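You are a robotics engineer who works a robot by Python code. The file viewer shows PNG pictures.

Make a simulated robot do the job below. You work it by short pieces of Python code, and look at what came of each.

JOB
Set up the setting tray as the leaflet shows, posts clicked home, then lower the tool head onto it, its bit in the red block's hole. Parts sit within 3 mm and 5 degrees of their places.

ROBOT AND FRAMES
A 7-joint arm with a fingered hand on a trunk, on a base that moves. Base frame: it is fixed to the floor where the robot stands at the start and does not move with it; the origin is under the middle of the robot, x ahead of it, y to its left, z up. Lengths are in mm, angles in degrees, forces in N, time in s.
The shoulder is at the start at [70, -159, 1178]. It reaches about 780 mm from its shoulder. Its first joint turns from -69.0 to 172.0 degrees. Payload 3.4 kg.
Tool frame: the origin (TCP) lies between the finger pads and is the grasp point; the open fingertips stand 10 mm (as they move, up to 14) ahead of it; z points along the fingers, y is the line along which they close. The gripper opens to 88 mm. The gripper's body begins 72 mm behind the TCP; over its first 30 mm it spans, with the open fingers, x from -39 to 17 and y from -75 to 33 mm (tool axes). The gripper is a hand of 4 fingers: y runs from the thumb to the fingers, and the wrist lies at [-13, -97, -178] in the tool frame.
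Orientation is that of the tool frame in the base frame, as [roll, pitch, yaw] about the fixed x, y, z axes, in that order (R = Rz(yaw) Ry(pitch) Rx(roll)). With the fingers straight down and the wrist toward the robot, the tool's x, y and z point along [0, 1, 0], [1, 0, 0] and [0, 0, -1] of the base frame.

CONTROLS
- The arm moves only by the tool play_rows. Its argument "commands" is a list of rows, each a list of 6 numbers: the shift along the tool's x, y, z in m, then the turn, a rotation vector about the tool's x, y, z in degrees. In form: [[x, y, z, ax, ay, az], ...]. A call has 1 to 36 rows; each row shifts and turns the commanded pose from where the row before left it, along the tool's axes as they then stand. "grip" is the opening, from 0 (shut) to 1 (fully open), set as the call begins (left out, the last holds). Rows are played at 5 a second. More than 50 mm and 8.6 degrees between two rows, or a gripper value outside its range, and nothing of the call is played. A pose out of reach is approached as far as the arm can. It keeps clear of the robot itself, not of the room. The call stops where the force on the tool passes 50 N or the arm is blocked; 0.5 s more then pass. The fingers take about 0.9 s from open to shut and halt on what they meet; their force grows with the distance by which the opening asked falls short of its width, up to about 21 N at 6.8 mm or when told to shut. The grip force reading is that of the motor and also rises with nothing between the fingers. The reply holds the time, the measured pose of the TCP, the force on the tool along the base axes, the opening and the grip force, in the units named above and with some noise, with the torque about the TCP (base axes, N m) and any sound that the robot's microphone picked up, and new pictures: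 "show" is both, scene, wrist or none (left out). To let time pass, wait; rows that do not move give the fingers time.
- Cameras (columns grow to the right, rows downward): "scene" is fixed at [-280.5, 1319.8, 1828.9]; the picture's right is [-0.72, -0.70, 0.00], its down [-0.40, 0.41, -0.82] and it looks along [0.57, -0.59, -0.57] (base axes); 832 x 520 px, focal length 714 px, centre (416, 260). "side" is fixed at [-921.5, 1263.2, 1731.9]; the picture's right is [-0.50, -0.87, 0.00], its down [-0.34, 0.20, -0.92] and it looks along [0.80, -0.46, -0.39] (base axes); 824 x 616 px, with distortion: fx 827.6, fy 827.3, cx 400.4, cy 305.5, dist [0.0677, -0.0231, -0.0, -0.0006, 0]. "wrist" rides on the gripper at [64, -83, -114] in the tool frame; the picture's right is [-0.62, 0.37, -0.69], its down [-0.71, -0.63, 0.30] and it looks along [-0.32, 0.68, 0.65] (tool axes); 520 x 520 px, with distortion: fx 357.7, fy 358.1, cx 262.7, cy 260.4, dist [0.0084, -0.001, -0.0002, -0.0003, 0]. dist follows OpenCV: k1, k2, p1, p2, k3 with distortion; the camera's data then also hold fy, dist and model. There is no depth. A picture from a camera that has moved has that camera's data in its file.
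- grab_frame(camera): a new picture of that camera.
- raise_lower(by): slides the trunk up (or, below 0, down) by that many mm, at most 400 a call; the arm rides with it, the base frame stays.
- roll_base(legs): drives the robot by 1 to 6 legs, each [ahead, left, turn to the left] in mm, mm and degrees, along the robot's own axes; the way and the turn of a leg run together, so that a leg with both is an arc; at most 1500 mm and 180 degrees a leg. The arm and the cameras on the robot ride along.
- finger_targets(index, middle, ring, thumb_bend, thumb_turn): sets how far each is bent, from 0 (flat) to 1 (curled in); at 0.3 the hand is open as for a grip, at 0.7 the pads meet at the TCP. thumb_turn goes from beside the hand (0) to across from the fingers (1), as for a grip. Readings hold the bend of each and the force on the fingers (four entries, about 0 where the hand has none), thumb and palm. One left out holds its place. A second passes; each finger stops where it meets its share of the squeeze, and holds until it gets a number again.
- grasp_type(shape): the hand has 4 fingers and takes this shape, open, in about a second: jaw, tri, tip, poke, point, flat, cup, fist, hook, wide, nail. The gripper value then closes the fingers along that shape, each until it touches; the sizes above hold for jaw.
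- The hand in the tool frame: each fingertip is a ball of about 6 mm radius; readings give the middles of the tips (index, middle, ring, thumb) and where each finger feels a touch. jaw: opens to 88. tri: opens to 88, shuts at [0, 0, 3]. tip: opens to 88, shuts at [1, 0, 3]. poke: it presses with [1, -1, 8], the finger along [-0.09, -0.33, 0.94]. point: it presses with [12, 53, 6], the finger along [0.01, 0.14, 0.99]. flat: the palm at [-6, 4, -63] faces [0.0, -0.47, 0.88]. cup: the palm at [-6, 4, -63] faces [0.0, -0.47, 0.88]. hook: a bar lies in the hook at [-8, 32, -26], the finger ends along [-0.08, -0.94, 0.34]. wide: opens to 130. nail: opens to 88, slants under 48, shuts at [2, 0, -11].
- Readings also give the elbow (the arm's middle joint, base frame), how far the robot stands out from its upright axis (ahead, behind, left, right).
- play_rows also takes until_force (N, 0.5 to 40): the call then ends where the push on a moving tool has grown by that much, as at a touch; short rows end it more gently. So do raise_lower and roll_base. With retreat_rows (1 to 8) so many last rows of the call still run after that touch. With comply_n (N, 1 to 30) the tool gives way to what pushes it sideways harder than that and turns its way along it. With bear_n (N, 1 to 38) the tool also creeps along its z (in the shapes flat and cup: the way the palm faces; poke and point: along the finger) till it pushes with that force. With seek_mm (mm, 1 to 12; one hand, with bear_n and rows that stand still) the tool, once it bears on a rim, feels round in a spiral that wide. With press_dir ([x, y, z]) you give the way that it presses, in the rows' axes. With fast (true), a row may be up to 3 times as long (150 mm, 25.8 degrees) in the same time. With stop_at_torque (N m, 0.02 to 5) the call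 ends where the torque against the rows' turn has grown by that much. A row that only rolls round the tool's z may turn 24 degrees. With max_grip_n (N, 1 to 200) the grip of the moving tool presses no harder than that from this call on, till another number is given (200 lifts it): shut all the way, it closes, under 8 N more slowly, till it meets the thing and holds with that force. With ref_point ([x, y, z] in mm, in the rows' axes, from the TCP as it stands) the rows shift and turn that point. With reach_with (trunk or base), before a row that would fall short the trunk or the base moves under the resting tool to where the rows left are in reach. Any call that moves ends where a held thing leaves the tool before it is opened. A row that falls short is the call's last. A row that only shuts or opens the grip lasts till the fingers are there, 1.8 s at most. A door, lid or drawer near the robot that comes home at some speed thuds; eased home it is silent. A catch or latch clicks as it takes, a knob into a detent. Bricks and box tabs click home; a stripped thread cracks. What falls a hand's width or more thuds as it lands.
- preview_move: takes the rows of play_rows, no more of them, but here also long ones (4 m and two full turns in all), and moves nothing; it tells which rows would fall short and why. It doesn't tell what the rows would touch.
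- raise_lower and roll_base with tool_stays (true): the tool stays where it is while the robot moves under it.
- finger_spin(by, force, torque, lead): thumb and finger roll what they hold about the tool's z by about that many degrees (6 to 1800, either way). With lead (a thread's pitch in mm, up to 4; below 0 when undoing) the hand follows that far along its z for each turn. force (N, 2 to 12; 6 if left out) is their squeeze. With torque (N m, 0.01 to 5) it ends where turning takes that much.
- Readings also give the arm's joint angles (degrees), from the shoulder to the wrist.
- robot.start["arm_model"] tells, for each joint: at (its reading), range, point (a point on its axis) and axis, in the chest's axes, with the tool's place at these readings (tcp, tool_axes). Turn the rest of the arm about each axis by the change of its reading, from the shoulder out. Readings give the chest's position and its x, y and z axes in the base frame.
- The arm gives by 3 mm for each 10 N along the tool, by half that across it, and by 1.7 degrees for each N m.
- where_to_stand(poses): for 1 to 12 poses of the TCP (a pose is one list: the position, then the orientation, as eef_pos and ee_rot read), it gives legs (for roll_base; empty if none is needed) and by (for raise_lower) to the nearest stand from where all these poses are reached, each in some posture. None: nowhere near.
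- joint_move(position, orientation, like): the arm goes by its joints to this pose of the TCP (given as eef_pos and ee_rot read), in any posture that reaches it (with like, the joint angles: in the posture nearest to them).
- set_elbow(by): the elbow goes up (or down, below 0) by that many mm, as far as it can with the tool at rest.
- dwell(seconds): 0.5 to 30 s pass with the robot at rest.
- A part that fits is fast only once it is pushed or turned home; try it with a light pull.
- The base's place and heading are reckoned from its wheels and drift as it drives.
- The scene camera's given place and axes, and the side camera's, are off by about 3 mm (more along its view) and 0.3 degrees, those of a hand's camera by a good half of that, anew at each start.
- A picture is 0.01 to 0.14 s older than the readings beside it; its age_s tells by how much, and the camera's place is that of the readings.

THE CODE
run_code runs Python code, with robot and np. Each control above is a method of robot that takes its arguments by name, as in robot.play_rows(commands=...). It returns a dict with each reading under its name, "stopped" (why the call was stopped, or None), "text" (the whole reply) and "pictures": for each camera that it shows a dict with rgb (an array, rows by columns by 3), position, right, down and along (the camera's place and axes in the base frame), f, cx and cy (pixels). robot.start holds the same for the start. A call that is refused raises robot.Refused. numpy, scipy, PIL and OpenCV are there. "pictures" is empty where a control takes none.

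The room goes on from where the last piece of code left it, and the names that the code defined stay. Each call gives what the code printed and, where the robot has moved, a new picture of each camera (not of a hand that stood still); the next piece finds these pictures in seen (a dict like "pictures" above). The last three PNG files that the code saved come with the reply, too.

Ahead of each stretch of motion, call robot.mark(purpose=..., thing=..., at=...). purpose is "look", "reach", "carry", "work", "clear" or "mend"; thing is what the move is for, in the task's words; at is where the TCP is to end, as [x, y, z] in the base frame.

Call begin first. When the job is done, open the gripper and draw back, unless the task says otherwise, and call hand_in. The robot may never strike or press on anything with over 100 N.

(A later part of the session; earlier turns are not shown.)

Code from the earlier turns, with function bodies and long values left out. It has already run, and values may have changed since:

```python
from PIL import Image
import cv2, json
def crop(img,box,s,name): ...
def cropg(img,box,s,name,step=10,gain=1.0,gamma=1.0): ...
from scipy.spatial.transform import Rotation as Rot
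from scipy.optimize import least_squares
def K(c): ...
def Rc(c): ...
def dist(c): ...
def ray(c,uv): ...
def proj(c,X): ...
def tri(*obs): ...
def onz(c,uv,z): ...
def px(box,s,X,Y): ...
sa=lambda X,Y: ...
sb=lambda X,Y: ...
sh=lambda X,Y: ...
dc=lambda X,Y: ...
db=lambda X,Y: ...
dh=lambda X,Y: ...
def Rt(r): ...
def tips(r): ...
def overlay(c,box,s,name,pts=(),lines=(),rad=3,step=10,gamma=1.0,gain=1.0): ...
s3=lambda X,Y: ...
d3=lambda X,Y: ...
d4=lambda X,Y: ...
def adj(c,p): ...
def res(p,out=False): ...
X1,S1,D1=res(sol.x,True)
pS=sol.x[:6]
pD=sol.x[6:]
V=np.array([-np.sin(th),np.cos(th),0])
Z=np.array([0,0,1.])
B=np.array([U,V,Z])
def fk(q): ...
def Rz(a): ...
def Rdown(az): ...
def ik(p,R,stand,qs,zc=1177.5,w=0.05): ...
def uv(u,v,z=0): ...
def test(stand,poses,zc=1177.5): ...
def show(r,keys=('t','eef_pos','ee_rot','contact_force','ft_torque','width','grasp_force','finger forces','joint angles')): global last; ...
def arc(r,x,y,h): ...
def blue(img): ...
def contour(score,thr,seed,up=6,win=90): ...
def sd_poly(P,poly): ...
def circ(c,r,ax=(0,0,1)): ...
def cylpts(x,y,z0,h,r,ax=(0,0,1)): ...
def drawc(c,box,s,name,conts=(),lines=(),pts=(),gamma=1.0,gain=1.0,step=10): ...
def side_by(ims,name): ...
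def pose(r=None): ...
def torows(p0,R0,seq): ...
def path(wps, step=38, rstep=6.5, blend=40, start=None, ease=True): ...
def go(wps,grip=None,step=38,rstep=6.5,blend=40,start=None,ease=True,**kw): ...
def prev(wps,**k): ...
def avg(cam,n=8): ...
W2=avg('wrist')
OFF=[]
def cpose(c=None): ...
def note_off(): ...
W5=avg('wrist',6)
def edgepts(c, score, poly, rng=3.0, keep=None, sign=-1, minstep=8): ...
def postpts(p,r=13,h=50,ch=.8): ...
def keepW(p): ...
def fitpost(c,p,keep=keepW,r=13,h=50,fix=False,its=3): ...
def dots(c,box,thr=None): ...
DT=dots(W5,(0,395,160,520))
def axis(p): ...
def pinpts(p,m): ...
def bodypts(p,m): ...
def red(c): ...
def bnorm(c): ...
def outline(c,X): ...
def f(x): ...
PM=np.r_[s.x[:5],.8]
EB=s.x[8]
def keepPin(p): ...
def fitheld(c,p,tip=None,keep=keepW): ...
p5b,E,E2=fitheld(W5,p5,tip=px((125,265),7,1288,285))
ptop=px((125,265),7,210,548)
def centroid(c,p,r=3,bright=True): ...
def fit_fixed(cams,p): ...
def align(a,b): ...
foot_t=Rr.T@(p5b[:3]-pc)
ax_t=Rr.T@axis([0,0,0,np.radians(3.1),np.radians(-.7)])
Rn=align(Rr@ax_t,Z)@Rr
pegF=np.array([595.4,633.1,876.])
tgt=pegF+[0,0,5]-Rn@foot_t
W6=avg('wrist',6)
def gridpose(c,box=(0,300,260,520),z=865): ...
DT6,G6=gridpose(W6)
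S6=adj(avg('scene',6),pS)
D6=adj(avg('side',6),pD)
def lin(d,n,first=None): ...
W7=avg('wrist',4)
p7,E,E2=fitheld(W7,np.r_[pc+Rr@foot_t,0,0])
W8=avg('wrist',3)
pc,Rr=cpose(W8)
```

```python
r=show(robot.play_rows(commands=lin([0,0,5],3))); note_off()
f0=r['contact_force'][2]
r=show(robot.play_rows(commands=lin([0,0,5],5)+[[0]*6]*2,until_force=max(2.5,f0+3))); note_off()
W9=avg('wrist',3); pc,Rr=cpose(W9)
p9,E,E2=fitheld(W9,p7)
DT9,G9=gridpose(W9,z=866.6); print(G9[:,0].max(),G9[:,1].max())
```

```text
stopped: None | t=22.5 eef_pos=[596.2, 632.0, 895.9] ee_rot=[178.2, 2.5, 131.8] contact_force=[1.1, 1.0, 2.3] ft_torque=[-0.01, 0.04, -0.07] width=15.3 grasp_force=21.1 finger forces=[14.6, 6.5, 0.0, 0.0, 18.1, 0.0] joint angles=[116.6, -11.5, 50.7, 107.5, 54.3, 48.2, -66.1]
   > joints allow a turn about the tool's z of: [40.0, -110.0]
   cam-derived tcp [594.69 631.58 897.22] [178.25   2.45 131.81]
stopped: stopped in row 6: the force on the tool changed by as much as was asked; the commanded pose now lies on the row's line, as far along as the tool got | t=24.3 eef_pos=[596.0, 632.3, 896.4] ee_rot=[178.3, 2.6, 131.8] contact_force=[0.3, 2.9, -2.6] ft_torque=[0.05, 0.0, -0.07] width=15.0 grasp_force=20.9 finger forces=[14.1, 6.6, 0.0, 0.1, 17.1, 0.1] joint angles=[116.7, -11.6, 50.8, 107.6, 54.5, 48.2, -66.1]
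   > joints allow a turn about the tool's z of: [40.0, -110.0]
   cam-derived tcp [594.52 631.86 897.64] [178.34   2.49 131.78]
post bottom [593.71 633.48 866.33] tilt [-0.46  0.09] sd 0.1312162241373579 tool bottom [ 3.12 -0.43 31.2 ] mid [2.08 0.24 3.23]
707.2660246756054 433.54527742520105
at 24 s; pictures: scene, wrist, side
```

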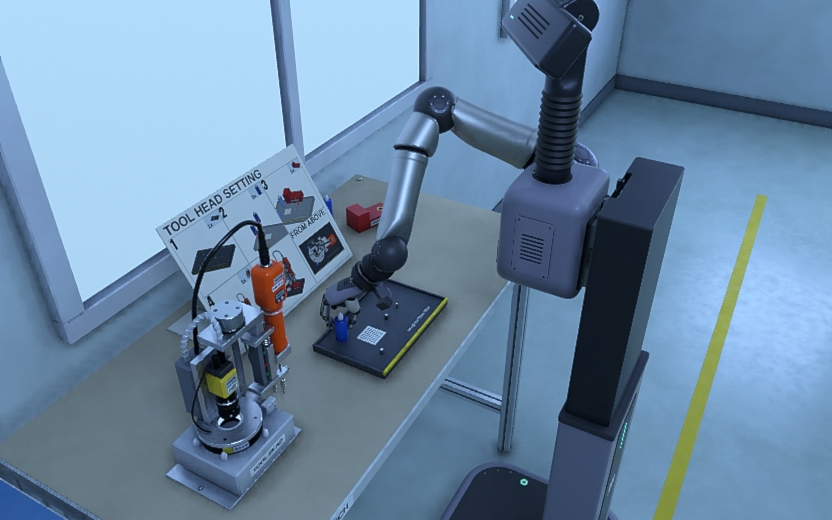

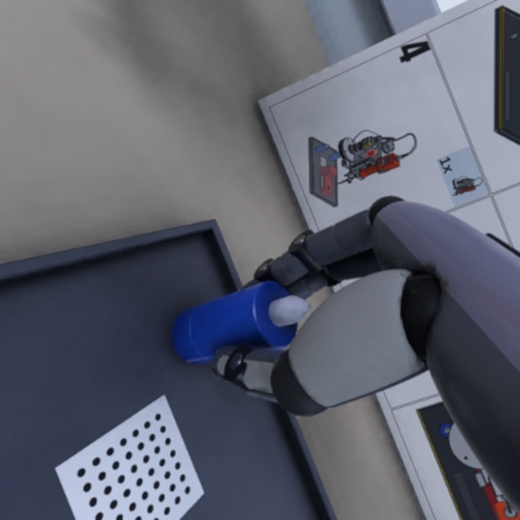

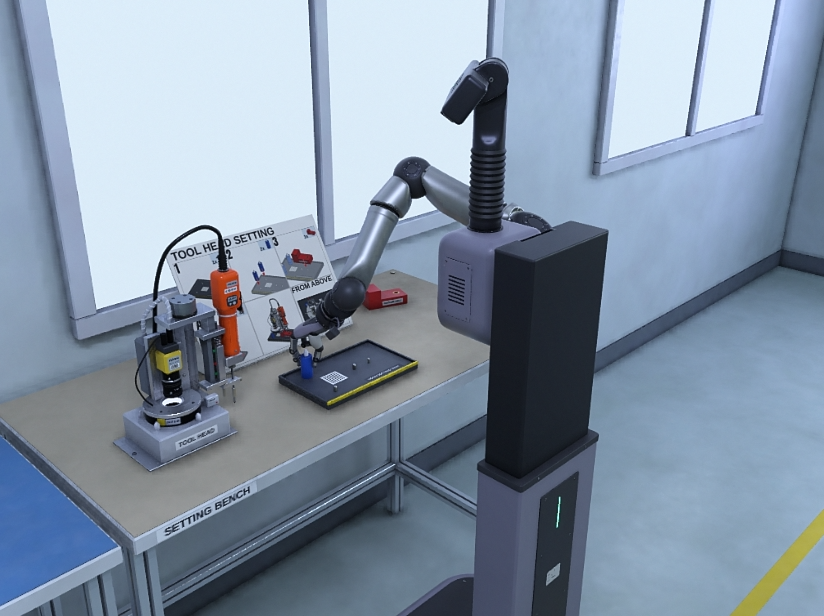

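```python
pc,Rr=cpose(); P2=np.array([999.5,333.0])
for az in(15,22,30):
    wp=[(pc+[0,0,65],Rr),(uv(790,150,975),Rdown(25)),(uv(900,65,970),Rdown(az)),([*P2,950],Rdown(az)),([*P2,884],Rdown(az))]
    prev(wp)
def rect(c,quad,w,h,name=None,gamma=1):
    H=cv2.getPerspectiveTransform(np.float32([[0,0],[w,0],[w,h],[0,h]]),np.float32(quad))
    im=Image.fromarray(cv2.warpPerspective(c['rgb'],H,(w,h),flags=cv2.INTER_CUBIC|cv2.WARP_INVERSE_MAP))
    if name: im.save(name)
    return im
def planeview(c,O,ex,ey,w,h,s,gamma=1.):
    xs,ys=np.meshgrid(np.arange(int(w*s))/s,np.arange(int(h*s))/s); X=O+xs[...,None]*ex+ys[...,None]*ey
    Y=(X.reshape(-1,3)-c['position'])@Rc(c).T; x=Y[:,0]/Y[:,2]; y=Y[:,1]/Y[:,2]; d=dist(c); r2=x*x+y*y; k=1+d[0]*r2+d[1]*r2*r2
    xd=x*k+2*d[2]*x*y+d[3]*(r2+2*x*x); yd=y*k+d[2]*(r2+2*y*y)+2*d[3]*x*y
    mx=(c['f']*xd+c['cx']).reshape(xs.shape).astype(np.float32); my=(c.get('fy',c['f'])*yd+c['cy']).reshape(xs.shape).astype(np.float32)
    a=cv2.remap(c['rgb'],mx,my,cv2.INTER_CUBIC); return Image.fromarray((255*(a/255.)**gamma).astype(np.uint8))
DO=np.array([0,9,0]); LT=X1['leafTR']+DO; LB=X1['leafBR']+DO; ey=(LB-LT)/np.linalg.norm(LB-LT); print(np.linalg.norm(LB-LT))
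O=LT+420*V
planeview(W5,O,-V,ey,420,300,3.5,.8).save('a.png')
planeview(W7,O+150*ey,-V,ey,150,150,7,.8).save('b.png')
```

```text
21 rows every row is in reach
fingertips at the last pose, as now bent (base frame): [[1011.0, 340.0, 881.0], [1011.0, 328.0, 882.0], [1000.0, 311.0, 940.0], [983.0, 326.0, 883.0]]
21 rows every row is in reach
fingertips at the last pose, as now bent (base frame): [[1010.0, 342.0, 881.0], [1012.0, 329.0, 882.0], [1003.0, 312.0, 940.0], [984.0, 324.0, 883.0]]
21 rows every row is in reach
fingertips at the last pose, as now bent (base frame): [[1009.0, 343.0, 881.0], [1012.0, 331.0, 882.0], [1006.0, 312.0, 940.0], [985.0, 322.0, 883.0]]
297.1099729704352
at 24 s; pictures: scene, wrist, side, a.png, b.png
```

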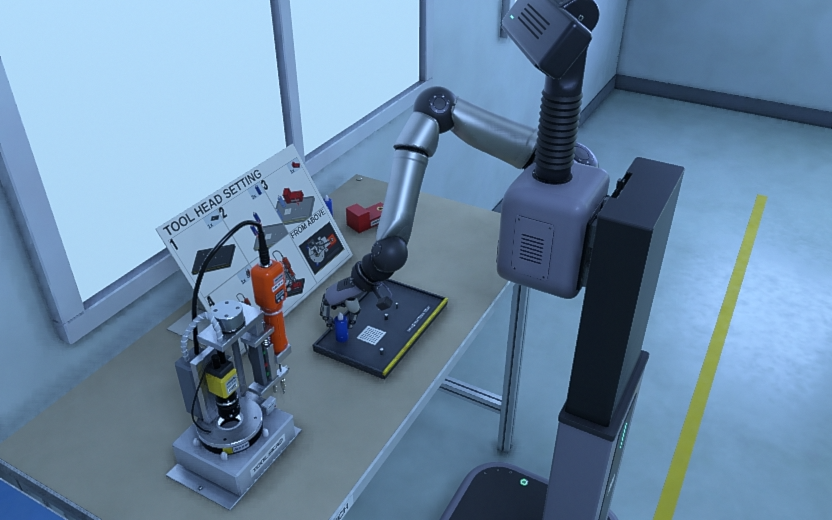

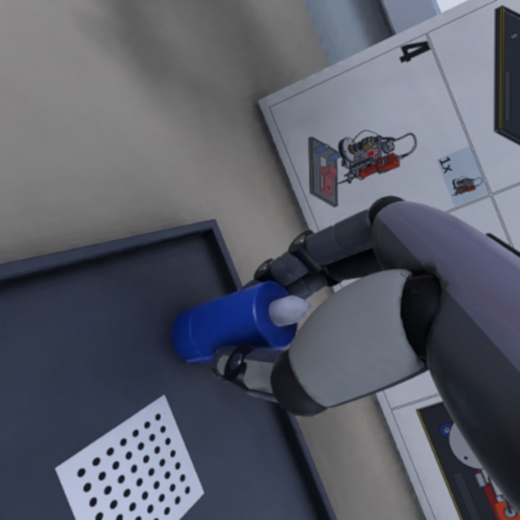

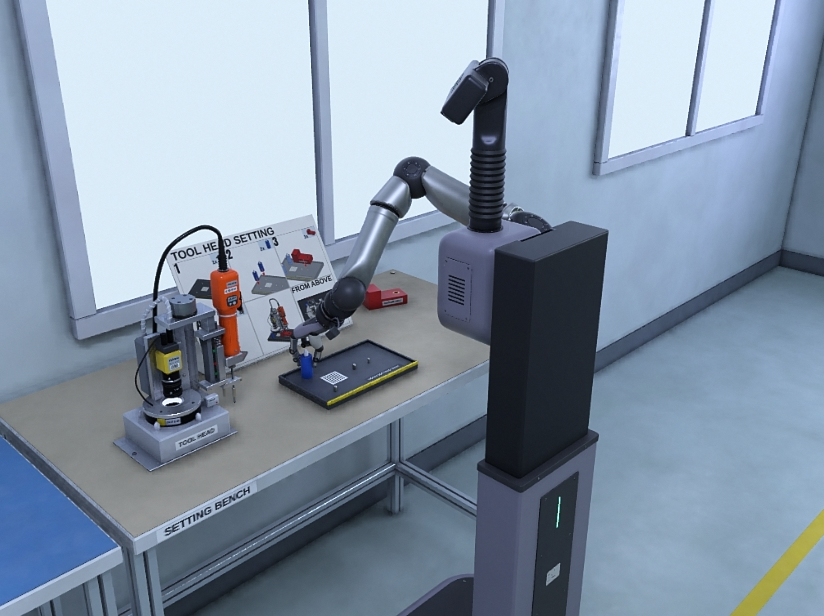

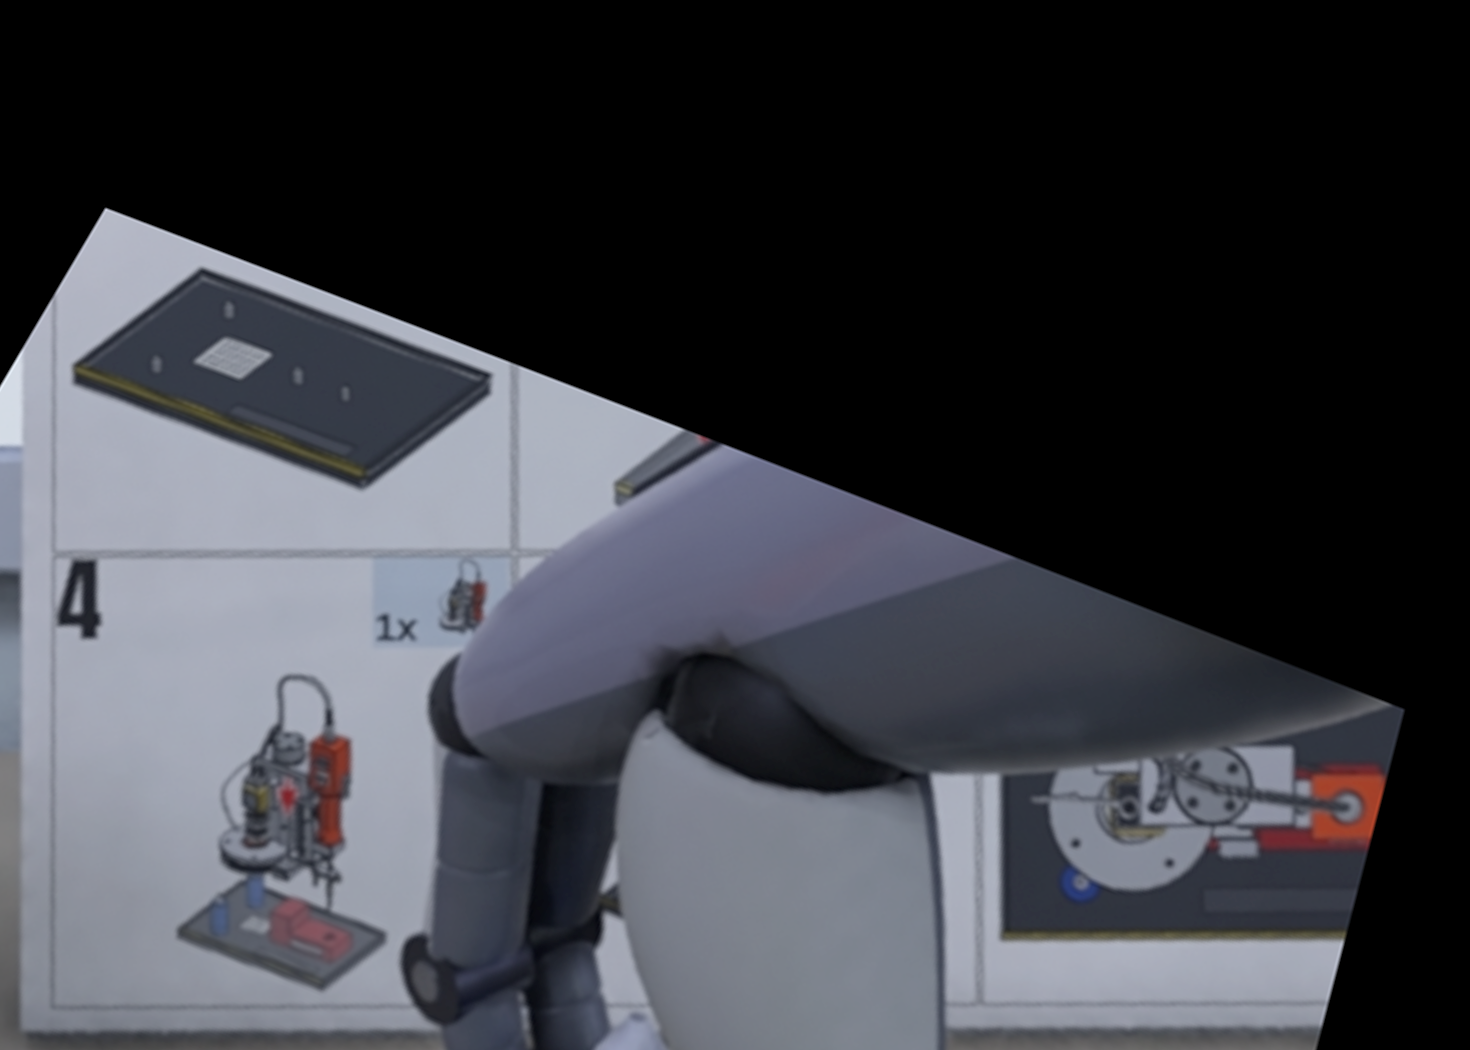

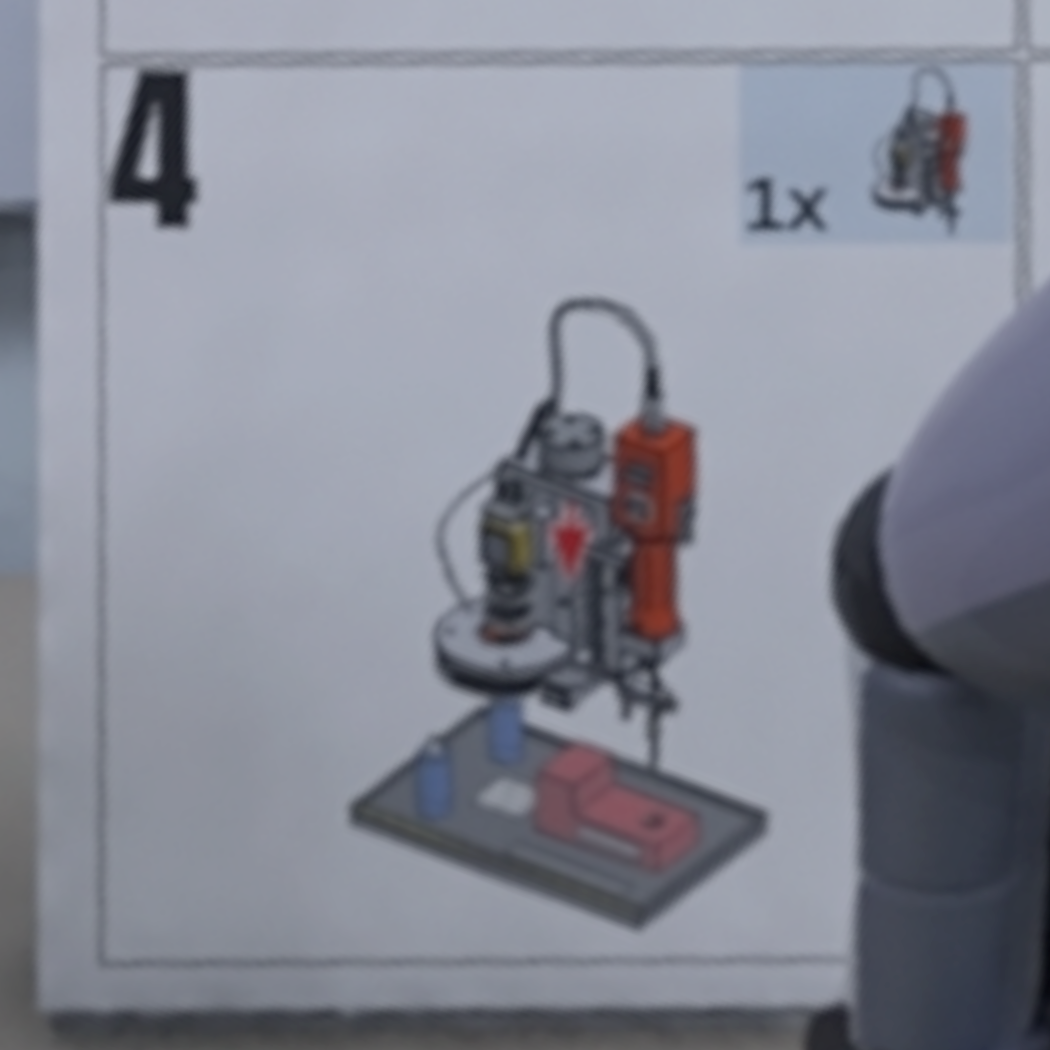

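```python
robot.mark(purpose='clear',thing='first blue post',at=[595,632,960])
r=show(robot.play_rows(commands=[[0]*6],grip=0.56))
robot.mark(purpose='reach',thing='second blue post',at=[999,333,884])
pc,Rr=cpose()
wp=[(pc+[0,0,80],Rr),(uv(790,150,980),Rdown(25)),(uv(900,65,975),Rdown(22)),([*P2,955],Rdown(22))]
r=go(wp,blend=40,start=(pc,Rr)); note_off(); print(r['trunk travel left (down, up)'])
W10=avg('wrist',6); r10=last
```

```text
stopped: None | t=25.7 eef_pos=[595.3, 632.6, 899.1] ee_rot=[178.2, 2.6, 131.9] contact_force=[-1.1, 0.5, 0.6] ft_torque=[-0.01, 0.0, 0.01] width=48.5 grasp_force=0.1 finger forces=[0.0, 0.0, 0.0, 0.0, 0.0, 0.0] joint angles=[116.8, -11.5, 50.8, 107.7, 54.6, 48.1, -66.3]
   > mean force: [0.33, 0.68, -0.48]
   > joints allow a turn about the tool's z of: [40.0, -110.0]
stopped: None | t=30.4 eef_pos=[1001.3, 332.5, 951.1] ee_rot=[-179.7, 0.0, 112.0] contact_force=[0.1, 0.4, -0.3] ft_torque=[-0.01, 0.01, 0.02] width=48.8 grasp_force=0.1 finger forces=[0.0, 0.1, 0.0, 0.1, 0.1, 0.0] joint angles=[96.1, 29.1, 61.7, 44.1, 108.0, 40.2, -173.3]
   > joints allow a turn about the tool's z of: [60.0, 0.0]
   cam-derived tcp [1000.82  330.95  952.4 ] [-179.65    0.18  111.88]
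[-799.0, 41.0]
at 30 s; pictures: scene, wrist, side
```

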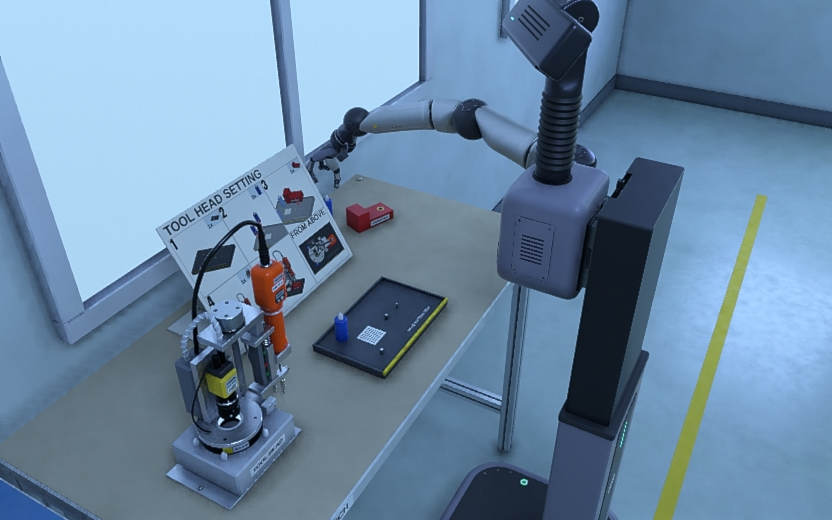

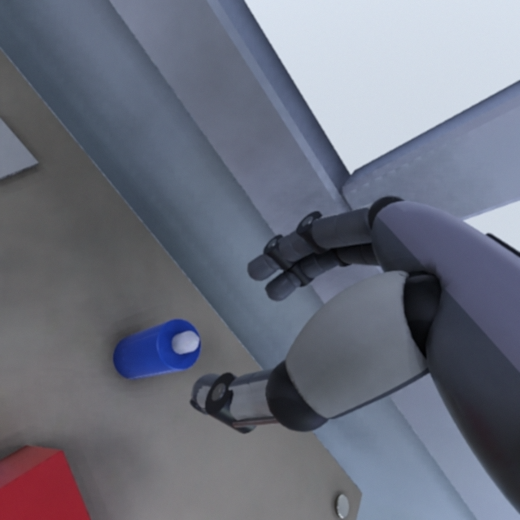

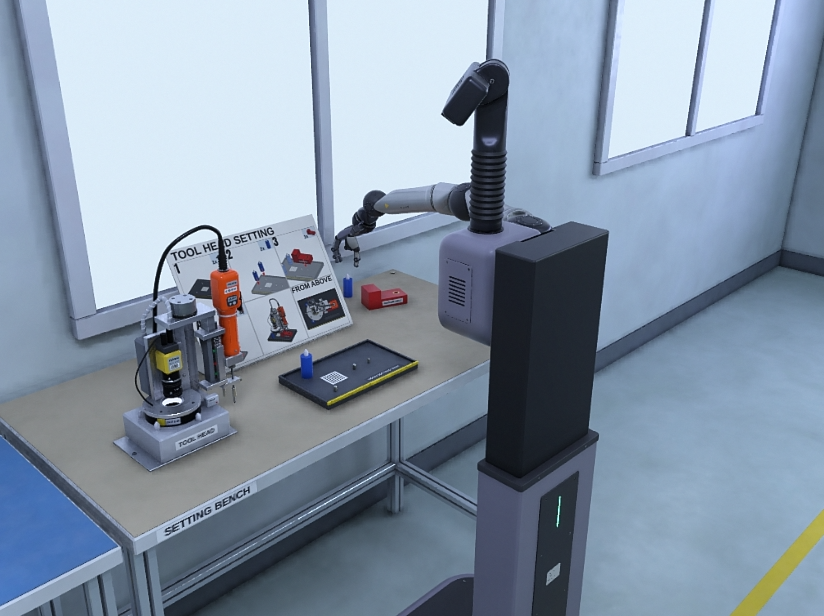

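```python
def fitstand(c,p,keep=None,keep2=None):
    for it in range(3):
        E=edgepts(c,bnorm(c),proj(c,bodypts(p,PM)),5 if it==0 else 3,keep); E2=edgepts(c,red(c),proj(c,pinpts(p,PM)),5 if it==0 else 3,keep2,minstep=30)
        def g(x):
            x=np.r_[x,0,0]; return np.r_[sd_poly(E,proj(c,bodypts(x,PM)))-EB,sd_poly(E2,proj(c,pinpts(x,PM)))]
        s=least_squares(g,p[:3],loss='soft_l1',f_scale=.3); p=np.r_[s.x,0,0]
    pc,Rr=cpose(c); print('post bottom',p[:3],'sd',np.std(s.fun),len(E),len(E2),'tool',Rr.T@(p[:3]-pc))
    return p
fitstand(W2,np.array([876.6,99.6,850,0,0]),lambda p:np.linalg.norm(p-[200,337])>10)
q=fitstand(W10,np.array([999.5,331,850,0,0]),lambda p:np.linalg.norm(p-[200,340])>10)
pc,Rr=cpose()
prev([([q[0],q[1],884],Rdown(22))],step=22,start=(pc,Rr))
prev([([q[0],q[1],884],Rdown(27))],step=22,start=(pc,Rr))
print(np.mean([o[0] for o in OFF],0),np.std([o[0] for o in OFF],0))
S10=adj(avg('scene',6),pS); D10=adj(avg('side',6),pD)
pf,EE5,s=fit_fixed([S10,D10],np.array([595,624,866,0,0])); print(pf[:3],np.degrees(pf[3:]),s.x[5],np.std(s.fun))
side_by([drawc(c,b,14,None,E,[outline(c,bodypts(pf,PM)),outline(c,pinpts(pf,PM))],step=5) for c,E,b in zip([S10,D10],EE5,[(320,300,360,350),(285,340,330,390)])],'a.png')
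```

```text
post bottom [877.16 100.05 850.8 ] sd 0.12726973743828685 222 79 tool [  0.89   2.62 100.94]
post bottom [1001.44  330.76  850.28] sd 0.13158056734064558 221 79 tool [ -0.09   1.12 102.11]
5 rows would fall short: row 4 (row 4: joint 7 at its end (1 is at the shoulder); short by 10.0 mm and 0.0 degrees; another posture of the arm reaches the last pose; with reach_with the robot looks for a place from which the rows are in reach)
fingertips at the last pose, as now bent (base frame): [[1025.0, 351.0, 882.0], [1031.0, 338.0, 881.0], [1002.0, 311.0, 931.0], [970.0, 321.0, 883.0]]
5 rows would fall short: row 2, 3, 4, 5 (row 2: joint 7 at its end (1 is at the shoulder); short by 12.0 mm and 1.0 degrees; another posture of the arm reaches the last pose; with reach_with the robot looks for a place from which the rows are in reach)
fingertips at the last pose, as now bent (base frame): [[1023.0, 353.0, 882.0], [1030.0, 341.0, 881.0], [1004.0, 312.0, 931.0], [971.0, 319.0, 883.0]]
[  64.12  -83.56 -115.26] [0.46 0.85 0.78]
[592.65 625.24 867.13] [-0.97  0.84] -0.3582793238578938 0.21381144630214352
at 30 s; pictures: scene, wrist, side, a.png
```

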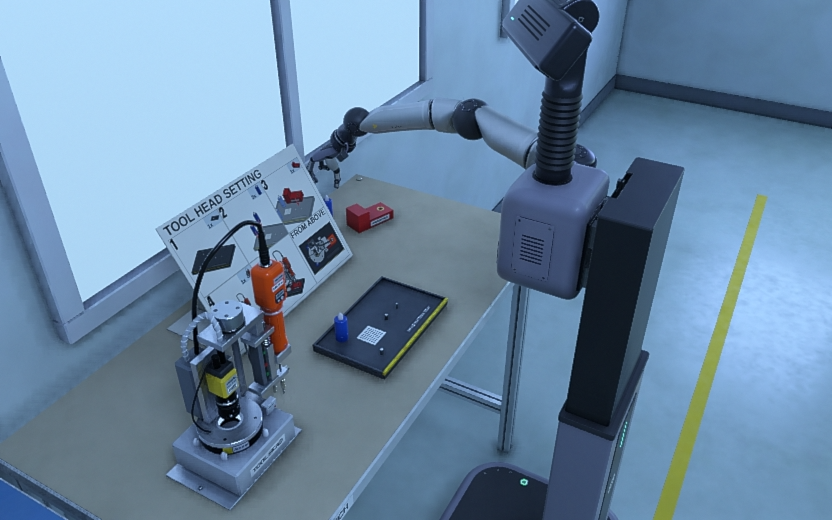

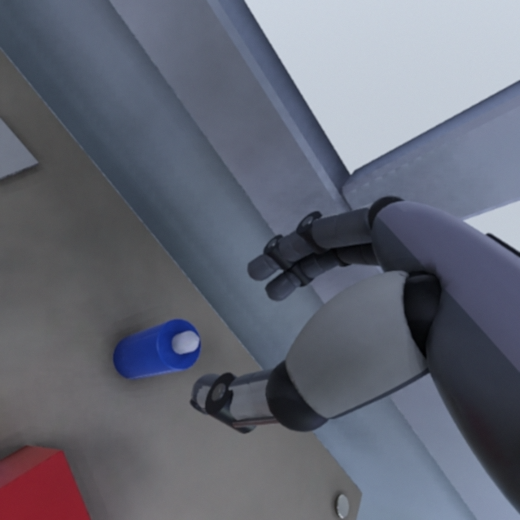

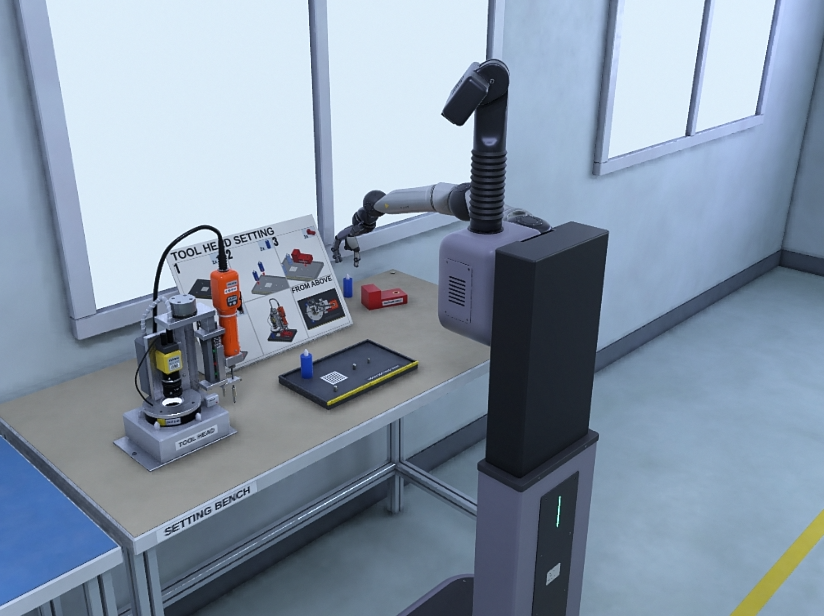

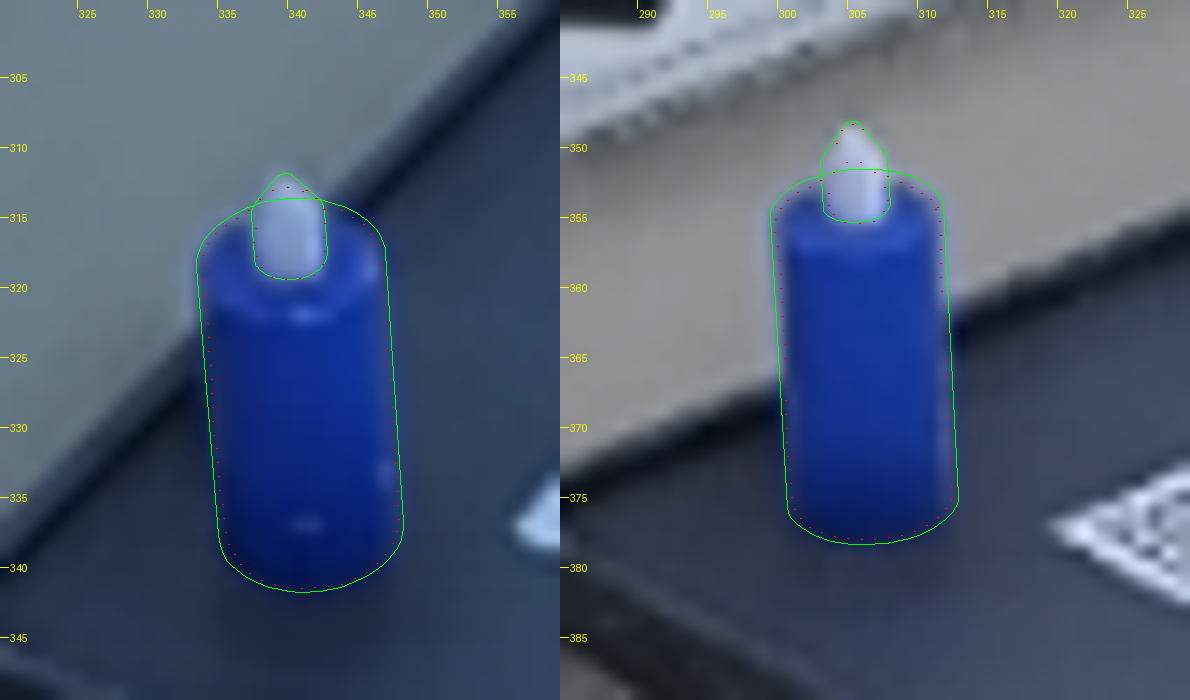

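```python
r=show(robot.raise_lower(by=-68)); note_off()
W11=avg('wrist',3)
q=fitstand(W11,np.array([1000.5,330.7,850.5,0,0]),lambda p:p[0]<280 and not(p[0]>195 and p[1]>358),keepPin)
pc,Rr=cpose(); d=Rr.T@(q[:3]-pc)
if abs(d[0])<2.5 and abs(d[1])<3:
    r=show(robot.play_rows(commands=[[0]*6],grip=0.0)); note_off(); print(r['fingertips'],r.get('touch'))
```

```text
stopped: None | t=31.8 eef_pos=[1001.0, 332.6, 884.1] ee_rot=[-179.8, 0.0, 112.0] contact_force=[0.3, -0.1, 0.2] ft_torque=[0.02, -0.01, -0.01] width=48.8 grasp_force=0.1 finger forces=[0.0, 0.0, 0.0, 0.0, 0.0, 0.0] joint angles=[95.0, 29.5, 64.0, 44.3, 105.6, 40.4, -172.6]
   cam-derived tcp [1000.07  332.65  885.61] [-179.75    0.06  112.  ]
post bottom [1001.4   332.26  851.37] sd 0.17364025618292073 194 71 tool [-0.83  1.24 34.23]
stopped: None | t=34.5 eef_pos=[1001.1, 332.9, 883.7] ee_rot=[-179.8, 0.0, 112.0] contact_force=[-0.1, 0.1, 0.3] ft_torque=[0.0, -0.02, 0.0] width=16.0 grasp_force=14.9 finger forces=[7.4, 8.0, 0.0, 0.0, 14.4, 0.0] joint angles=[94.9, 29.5, 63.9, 44.2, 105.6, 40.3, -172.6]
   > mean force: [0.03, 0.12, 0.12]
   > joints allow a turn about the tool's z of: [60.0, 0.0]
   cam-derived tcp [1000.11  333.03  885.14] [-179.78    0.05  111.97]
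[[7.5, 13.4, 3.0], [-7.1, 13.5, 3.2], [-21.1, -5.2, -54.0], [-0.5, -18.3, 1.7]] [[6.5, 10.9, 3.1], [-5.7, 9.1, 3.9], None, [0.7, -14.0, 2.5]]
at 35 s; pictures: scene, wrist, side
```

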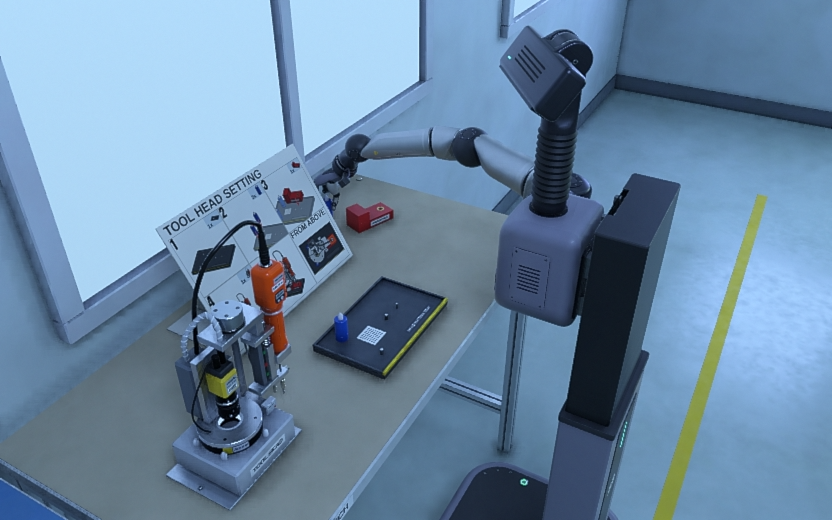

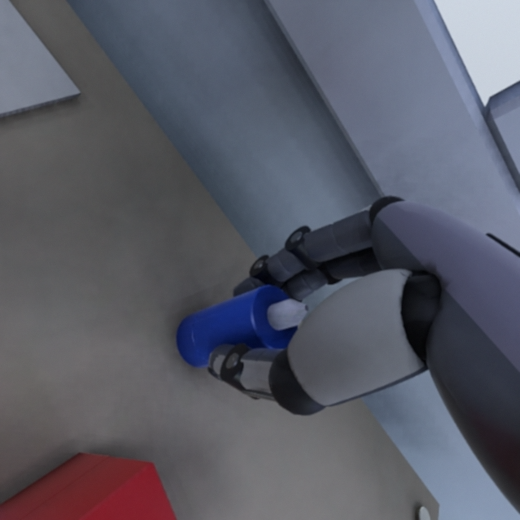

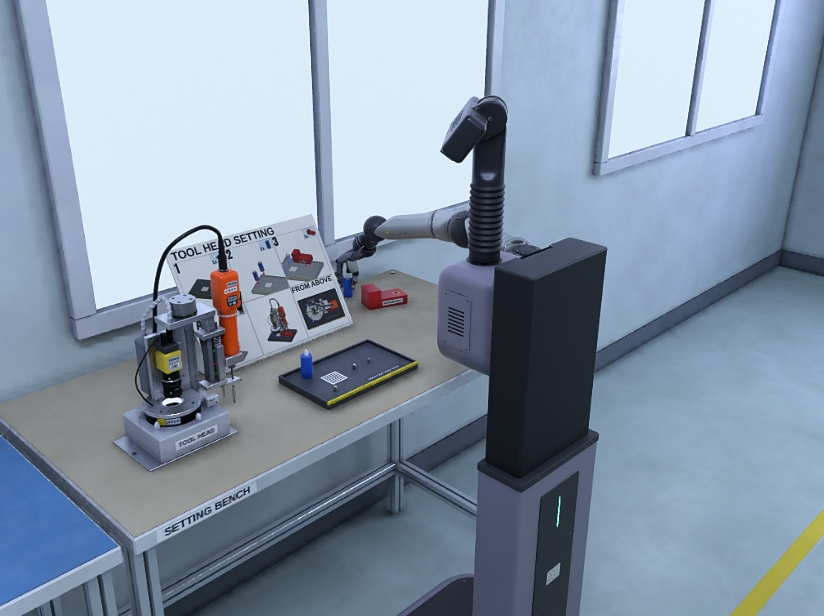

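```python
robot.mark(purpose='carry',thing='second blue post',at=[502,607,898])
r=show(robot.raise_lower(by=82)); note_off()
pc,Rr=cpose()
W12=avg('wrist',3); p12,E,E2=fitheld(W12,np.r_[pc+Rr@[1,0,33],0,0])
foot_t=Rr.T@(p12[:3]-pc); ax_t=Rr.T@axis(p12)
pegN=np.array([501.2,607.1,878.])
for az in(45,55):
    Rn=align(Rdown(az)@ax_t,Z)@Rdown(az); tgt=pegN+[0,0,28]-Rn@foot_t
    wp=[(uv(880,65,970),Rdown(22)),(uv(740,230,970),Rdown(32)),(tgt,Rn)]
    prev(wp+[(tgt-[0,0,42],Rn)],start=(pc,Rr))
```

```text
stopped: None | t=36.0 eef_pos=[999.8, 332.9, 965.3] ee_rot=[-179.7, 0.0, 112.0] contact_force=[-1.1, 0.1, -0.6] ft_torque=[-0.03, 0.0, 0.06] width=16.0 grasp_force=21.4 finger forces=[9.7, 9.9, 0.0, 0.1, 20.2, 0.0] joint angles=[94.5, 29.8, 65.5, 44.6, 104.0, 40.9, -172.1]
   cam-derived tcp [998.57 332.86 965.59] [-179.71    0.1   111.9 ]
post bottom [999.26 332.49 933.13] tilt [0.47 0.79] sd 0.12161468056277891 tool bottom [-0.55  0.66 32.45] mid [-0.33  0.87  4.46]
20 rows every row is in reach
fingertips at the last pose, as now bent (base frame): [[505.0, 623.0, 893.0], [515.0, 610.0, 892.0], [514.0, 588.0, 951.0], [489.0, 595.0, 894.0]]
20 rows every row is in reach
fingertips at the last pose, as now bent (base frame): [[503.0, 623.0, 893.0], [515.0, 612.0, 892.0], [517.0, 590.0, 951.0], [492.0, 593.0, 894.0]]
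at 36 s; pictures: scene, wrist, side
```

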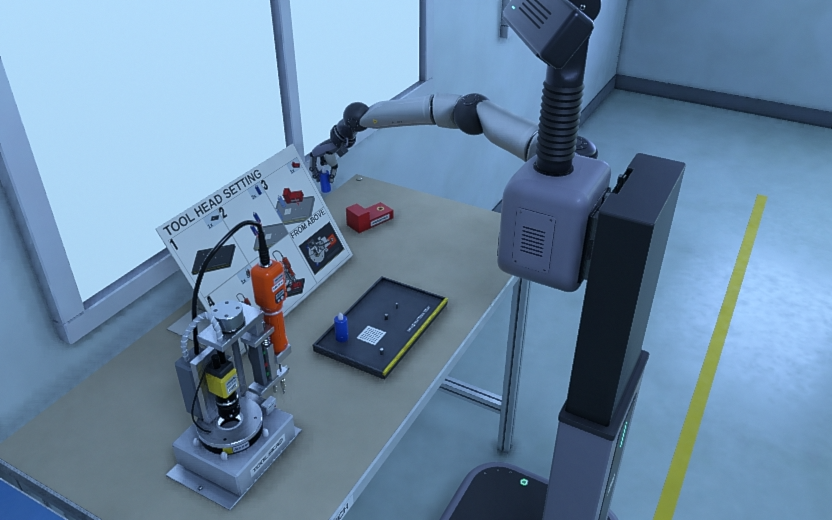

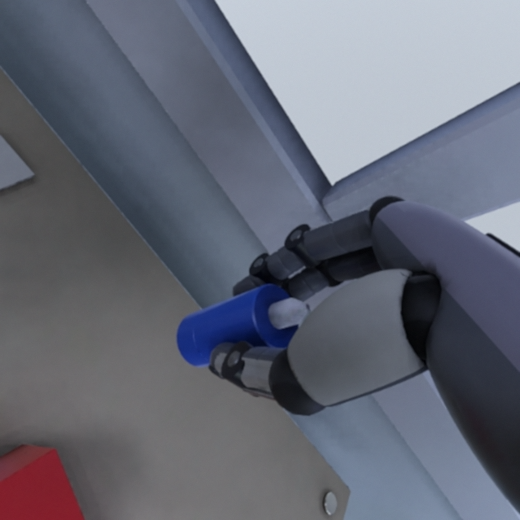

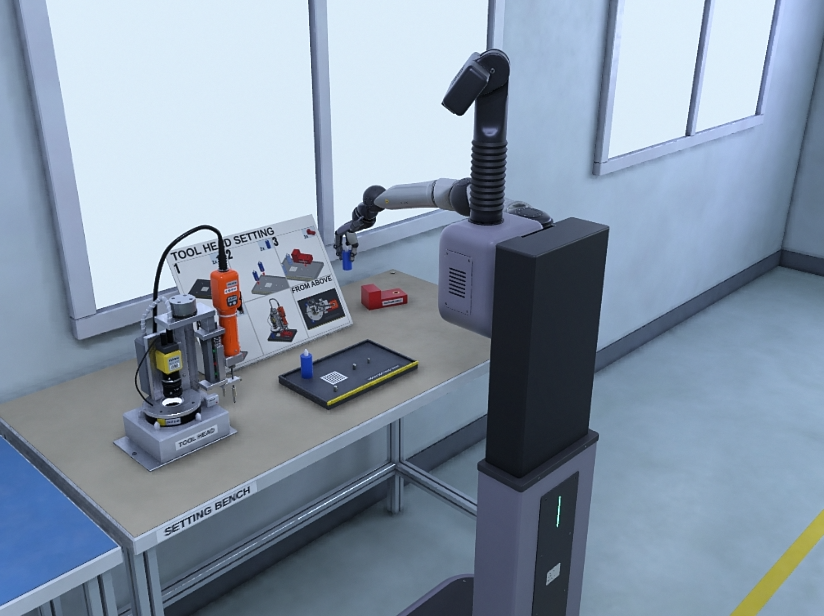

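```python
az=50; Rn=align(Rdown(az)@ax_t,Z)@Rdown(az); tgt=pegN+[0,0,26]-Rn@foot_t
wp=[(uv(880,65,970),Rdown(22)),(uv(740,230,970),Rdown(32)),(tgt,Rn)]
r=go(wp,start=(pc,Rr),blend=60); note_off()
W13=avg('wrist',6); r13=last; pc,Rr=cpose(W13)
p13,E,E2=fitheld(W13,np.r_[pc+Rr@foot_t,0,0]); p=p13
drawc(W13,(125,265,325,385),7,'a.png',[E,E2],[outline(W13,bodypts(p,PM)),outline(W13,pinpts(p,PM)),circ(p[:3]+(PM[1]-.4)*axis(p),PM[0]-.4,axis(p))],gamma=.7)
DT13,G13=gridpose(W13,(100,230,330,480),z=866.4); print(len(G13),G13.min(0),G13.max(0))
```

```text
stopped: None | t=41.1 eef_pos=[502.0, 607.1, 937.9] ee_rot=[179.7, -0.4, 140.1] contact_force=[1.2, 0.5, -0.4] ft_torque=[0.0, 0.01, 0.01] width=15.1 grasp_force=21.0 finger forces=[10.6, 10.8, 0.1, 0.1, 20.1, 0.2] joint angles=[100.3, 0.2, 68.7, 124.1, 46.7, 70.1, -76.7]
   > joints allow a turn about the tool's z of: [110.0, -60.0]
   cam-derived tcp [501.23 604.25 939.55] [179.63  -0.35 140.01]
post bottom [502.24 604.38 906.95] tilt [0.46 0.27] sd 0.15635184367855331 tool bottom [-0.89  0.54 32.59] mid [-0.81  0.96  4.6 ]
16 [677.46 400.11 866.4 ] [704.55 421.52 866.4 ]
at 41 s; pictures: scene, wrist, side, a.png
```

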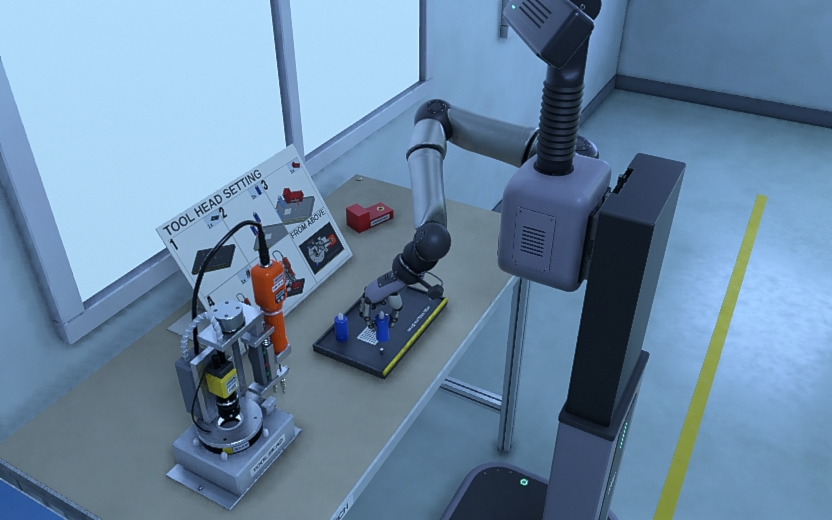

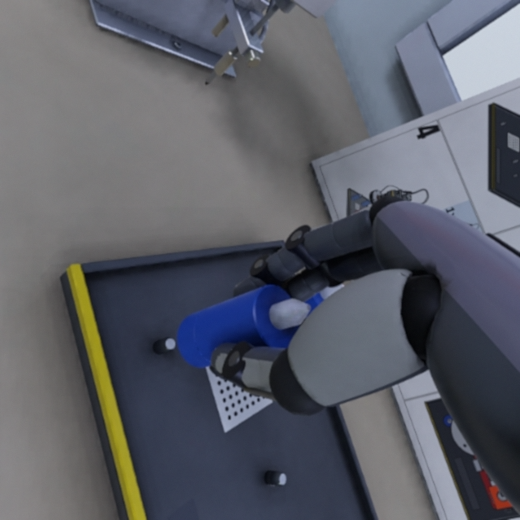

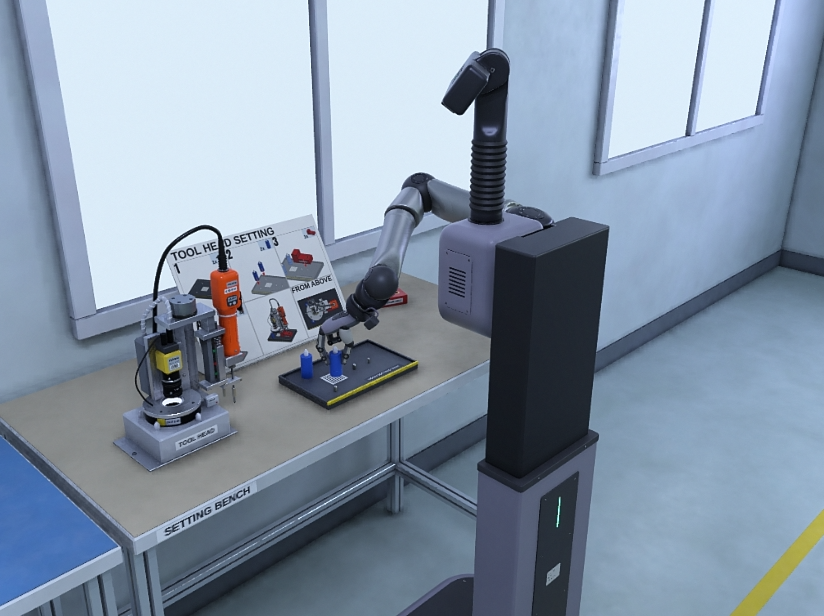

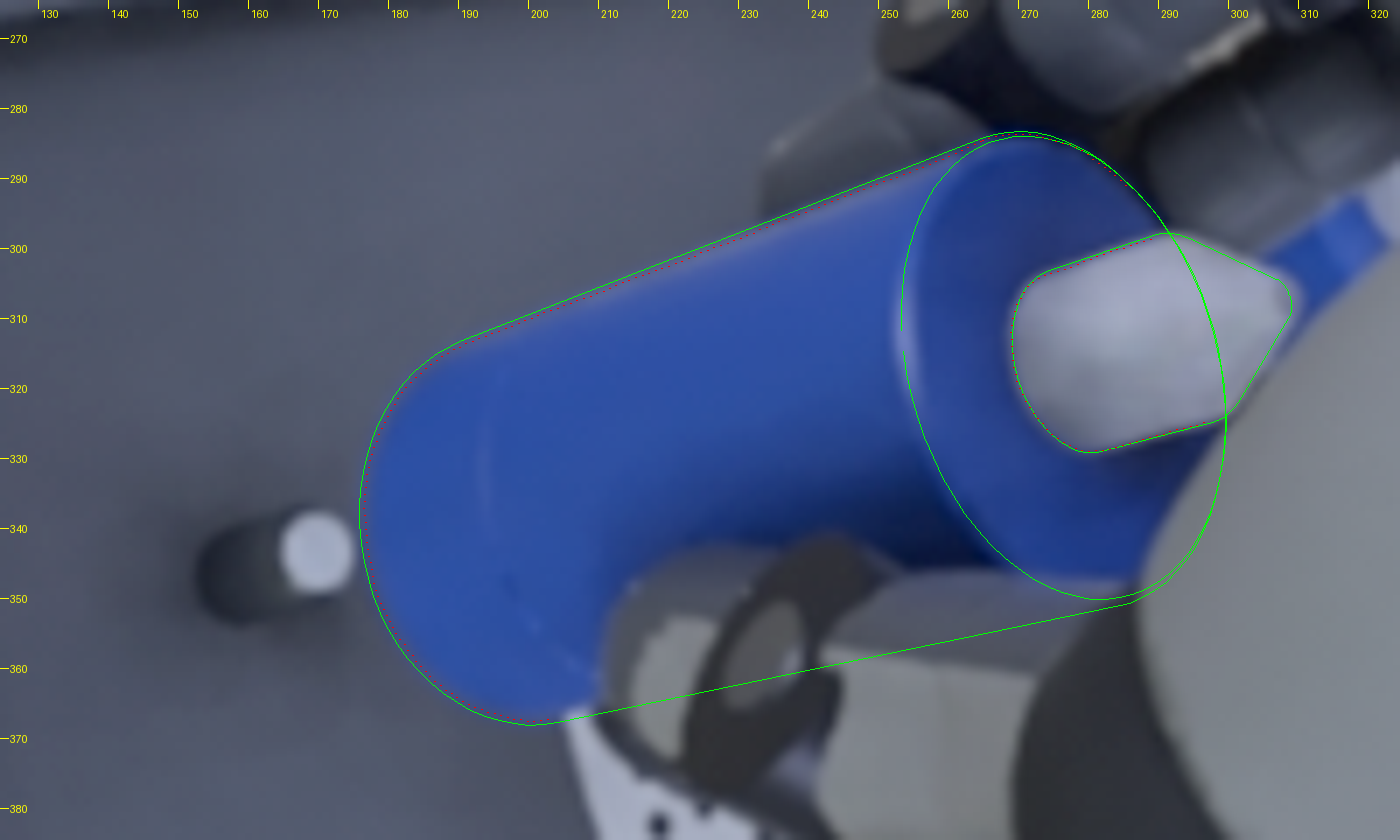

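```python
PITCH=5.345
def gridfit(c,DT,z=866.4):
    G=np.array([B@onz(c,d,z) for d in DT]); 
    ij=np.round((G[:,:2]-G[np.argmin(np.linalg.norm(G-G.mean(0),axis=1)),:2])/5.37)
    def f(x):
        Rr=Rz(x[3]); X=x[:3]+PITCH*np.c_[ij,np.zeros(len(ij))]@Rr.T; return (proj(c,X)-DT).ravel()
    x0=np.r_[B.T@G[np.argmin(np.linalg.norm(G-G.mean(0),axis=1))],15.5]
    s=least_squares(f,x0,loss='soft_l1',f_scale=.2); x=s.x
    u0=B@x[:3]; k=np.round((np.array([691.3,416.8])-u0[:2])/5.37); cen=x[:3]+PITCH*Rz(x[3])@np.r_[k,0]
    print('grid centre',cen,'ang %.2f'%x[3],'sd %.2f'%np.std(s.fun),len(DT)); return cen,x[3]
g5=gridfit(W5,DT); g6=gridfit(W6,DT6); g9=gridfit(W9,DT9); g13=gridfit(W13,DT13)
print('far post in grid frame',Rz(-g9[1])@(p9[:3]-g9[0]))
for h in(10,11,12,13): print(h,Rz(-g5[1])@(onz(W5,ptop,g5[0][2]+h)-g5[0]),Rz(-g13[1])@(onz(W13,px((125,265),7,317,552),g13[0][2]+h)-g13[0]),onz(W13,px((125,265),7,317,552),g13[0][2]+h))
cropg(W13['rgb'],(250,455,305,500),12,'a.png',5,gamma=.7)
cropg(W13['rgb'],(170,0,340,100),7,'b.png',10,gamma=.8)
```

```text
grid centre [557.78 583.46 866.18] ang 15.63 sd 0.05 43
grid centre [558.39 584.36 865.91] ang 15.61 sd 0.05 40
grid centre [557.53 583.95 866.59] ang 15.65 sd 0.05 39
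grid centre [559.83 583.57 866.84] ang 15.67 sd 0.05 16
far post in grid frame [48.19 37.94 -0.26]
10 [49.37 37.74 10.  ] [-47.38  38.    10.  ] [503.95 607.36 876.84]
11 [48.81 37.83 11.  ] [-47.99  38.02  11.  ] [503.36 607.21 877.84]
12 [48.26 37.92 12.  ] [-48.6   38.03  12.  ] [502.77 607.06 878.84]
13 [47.7 38.  13. ] [-49.21  38.05  13.  ] [502.18 606.91 879.84]
at 41 s; pictures: a.png, b.png
```

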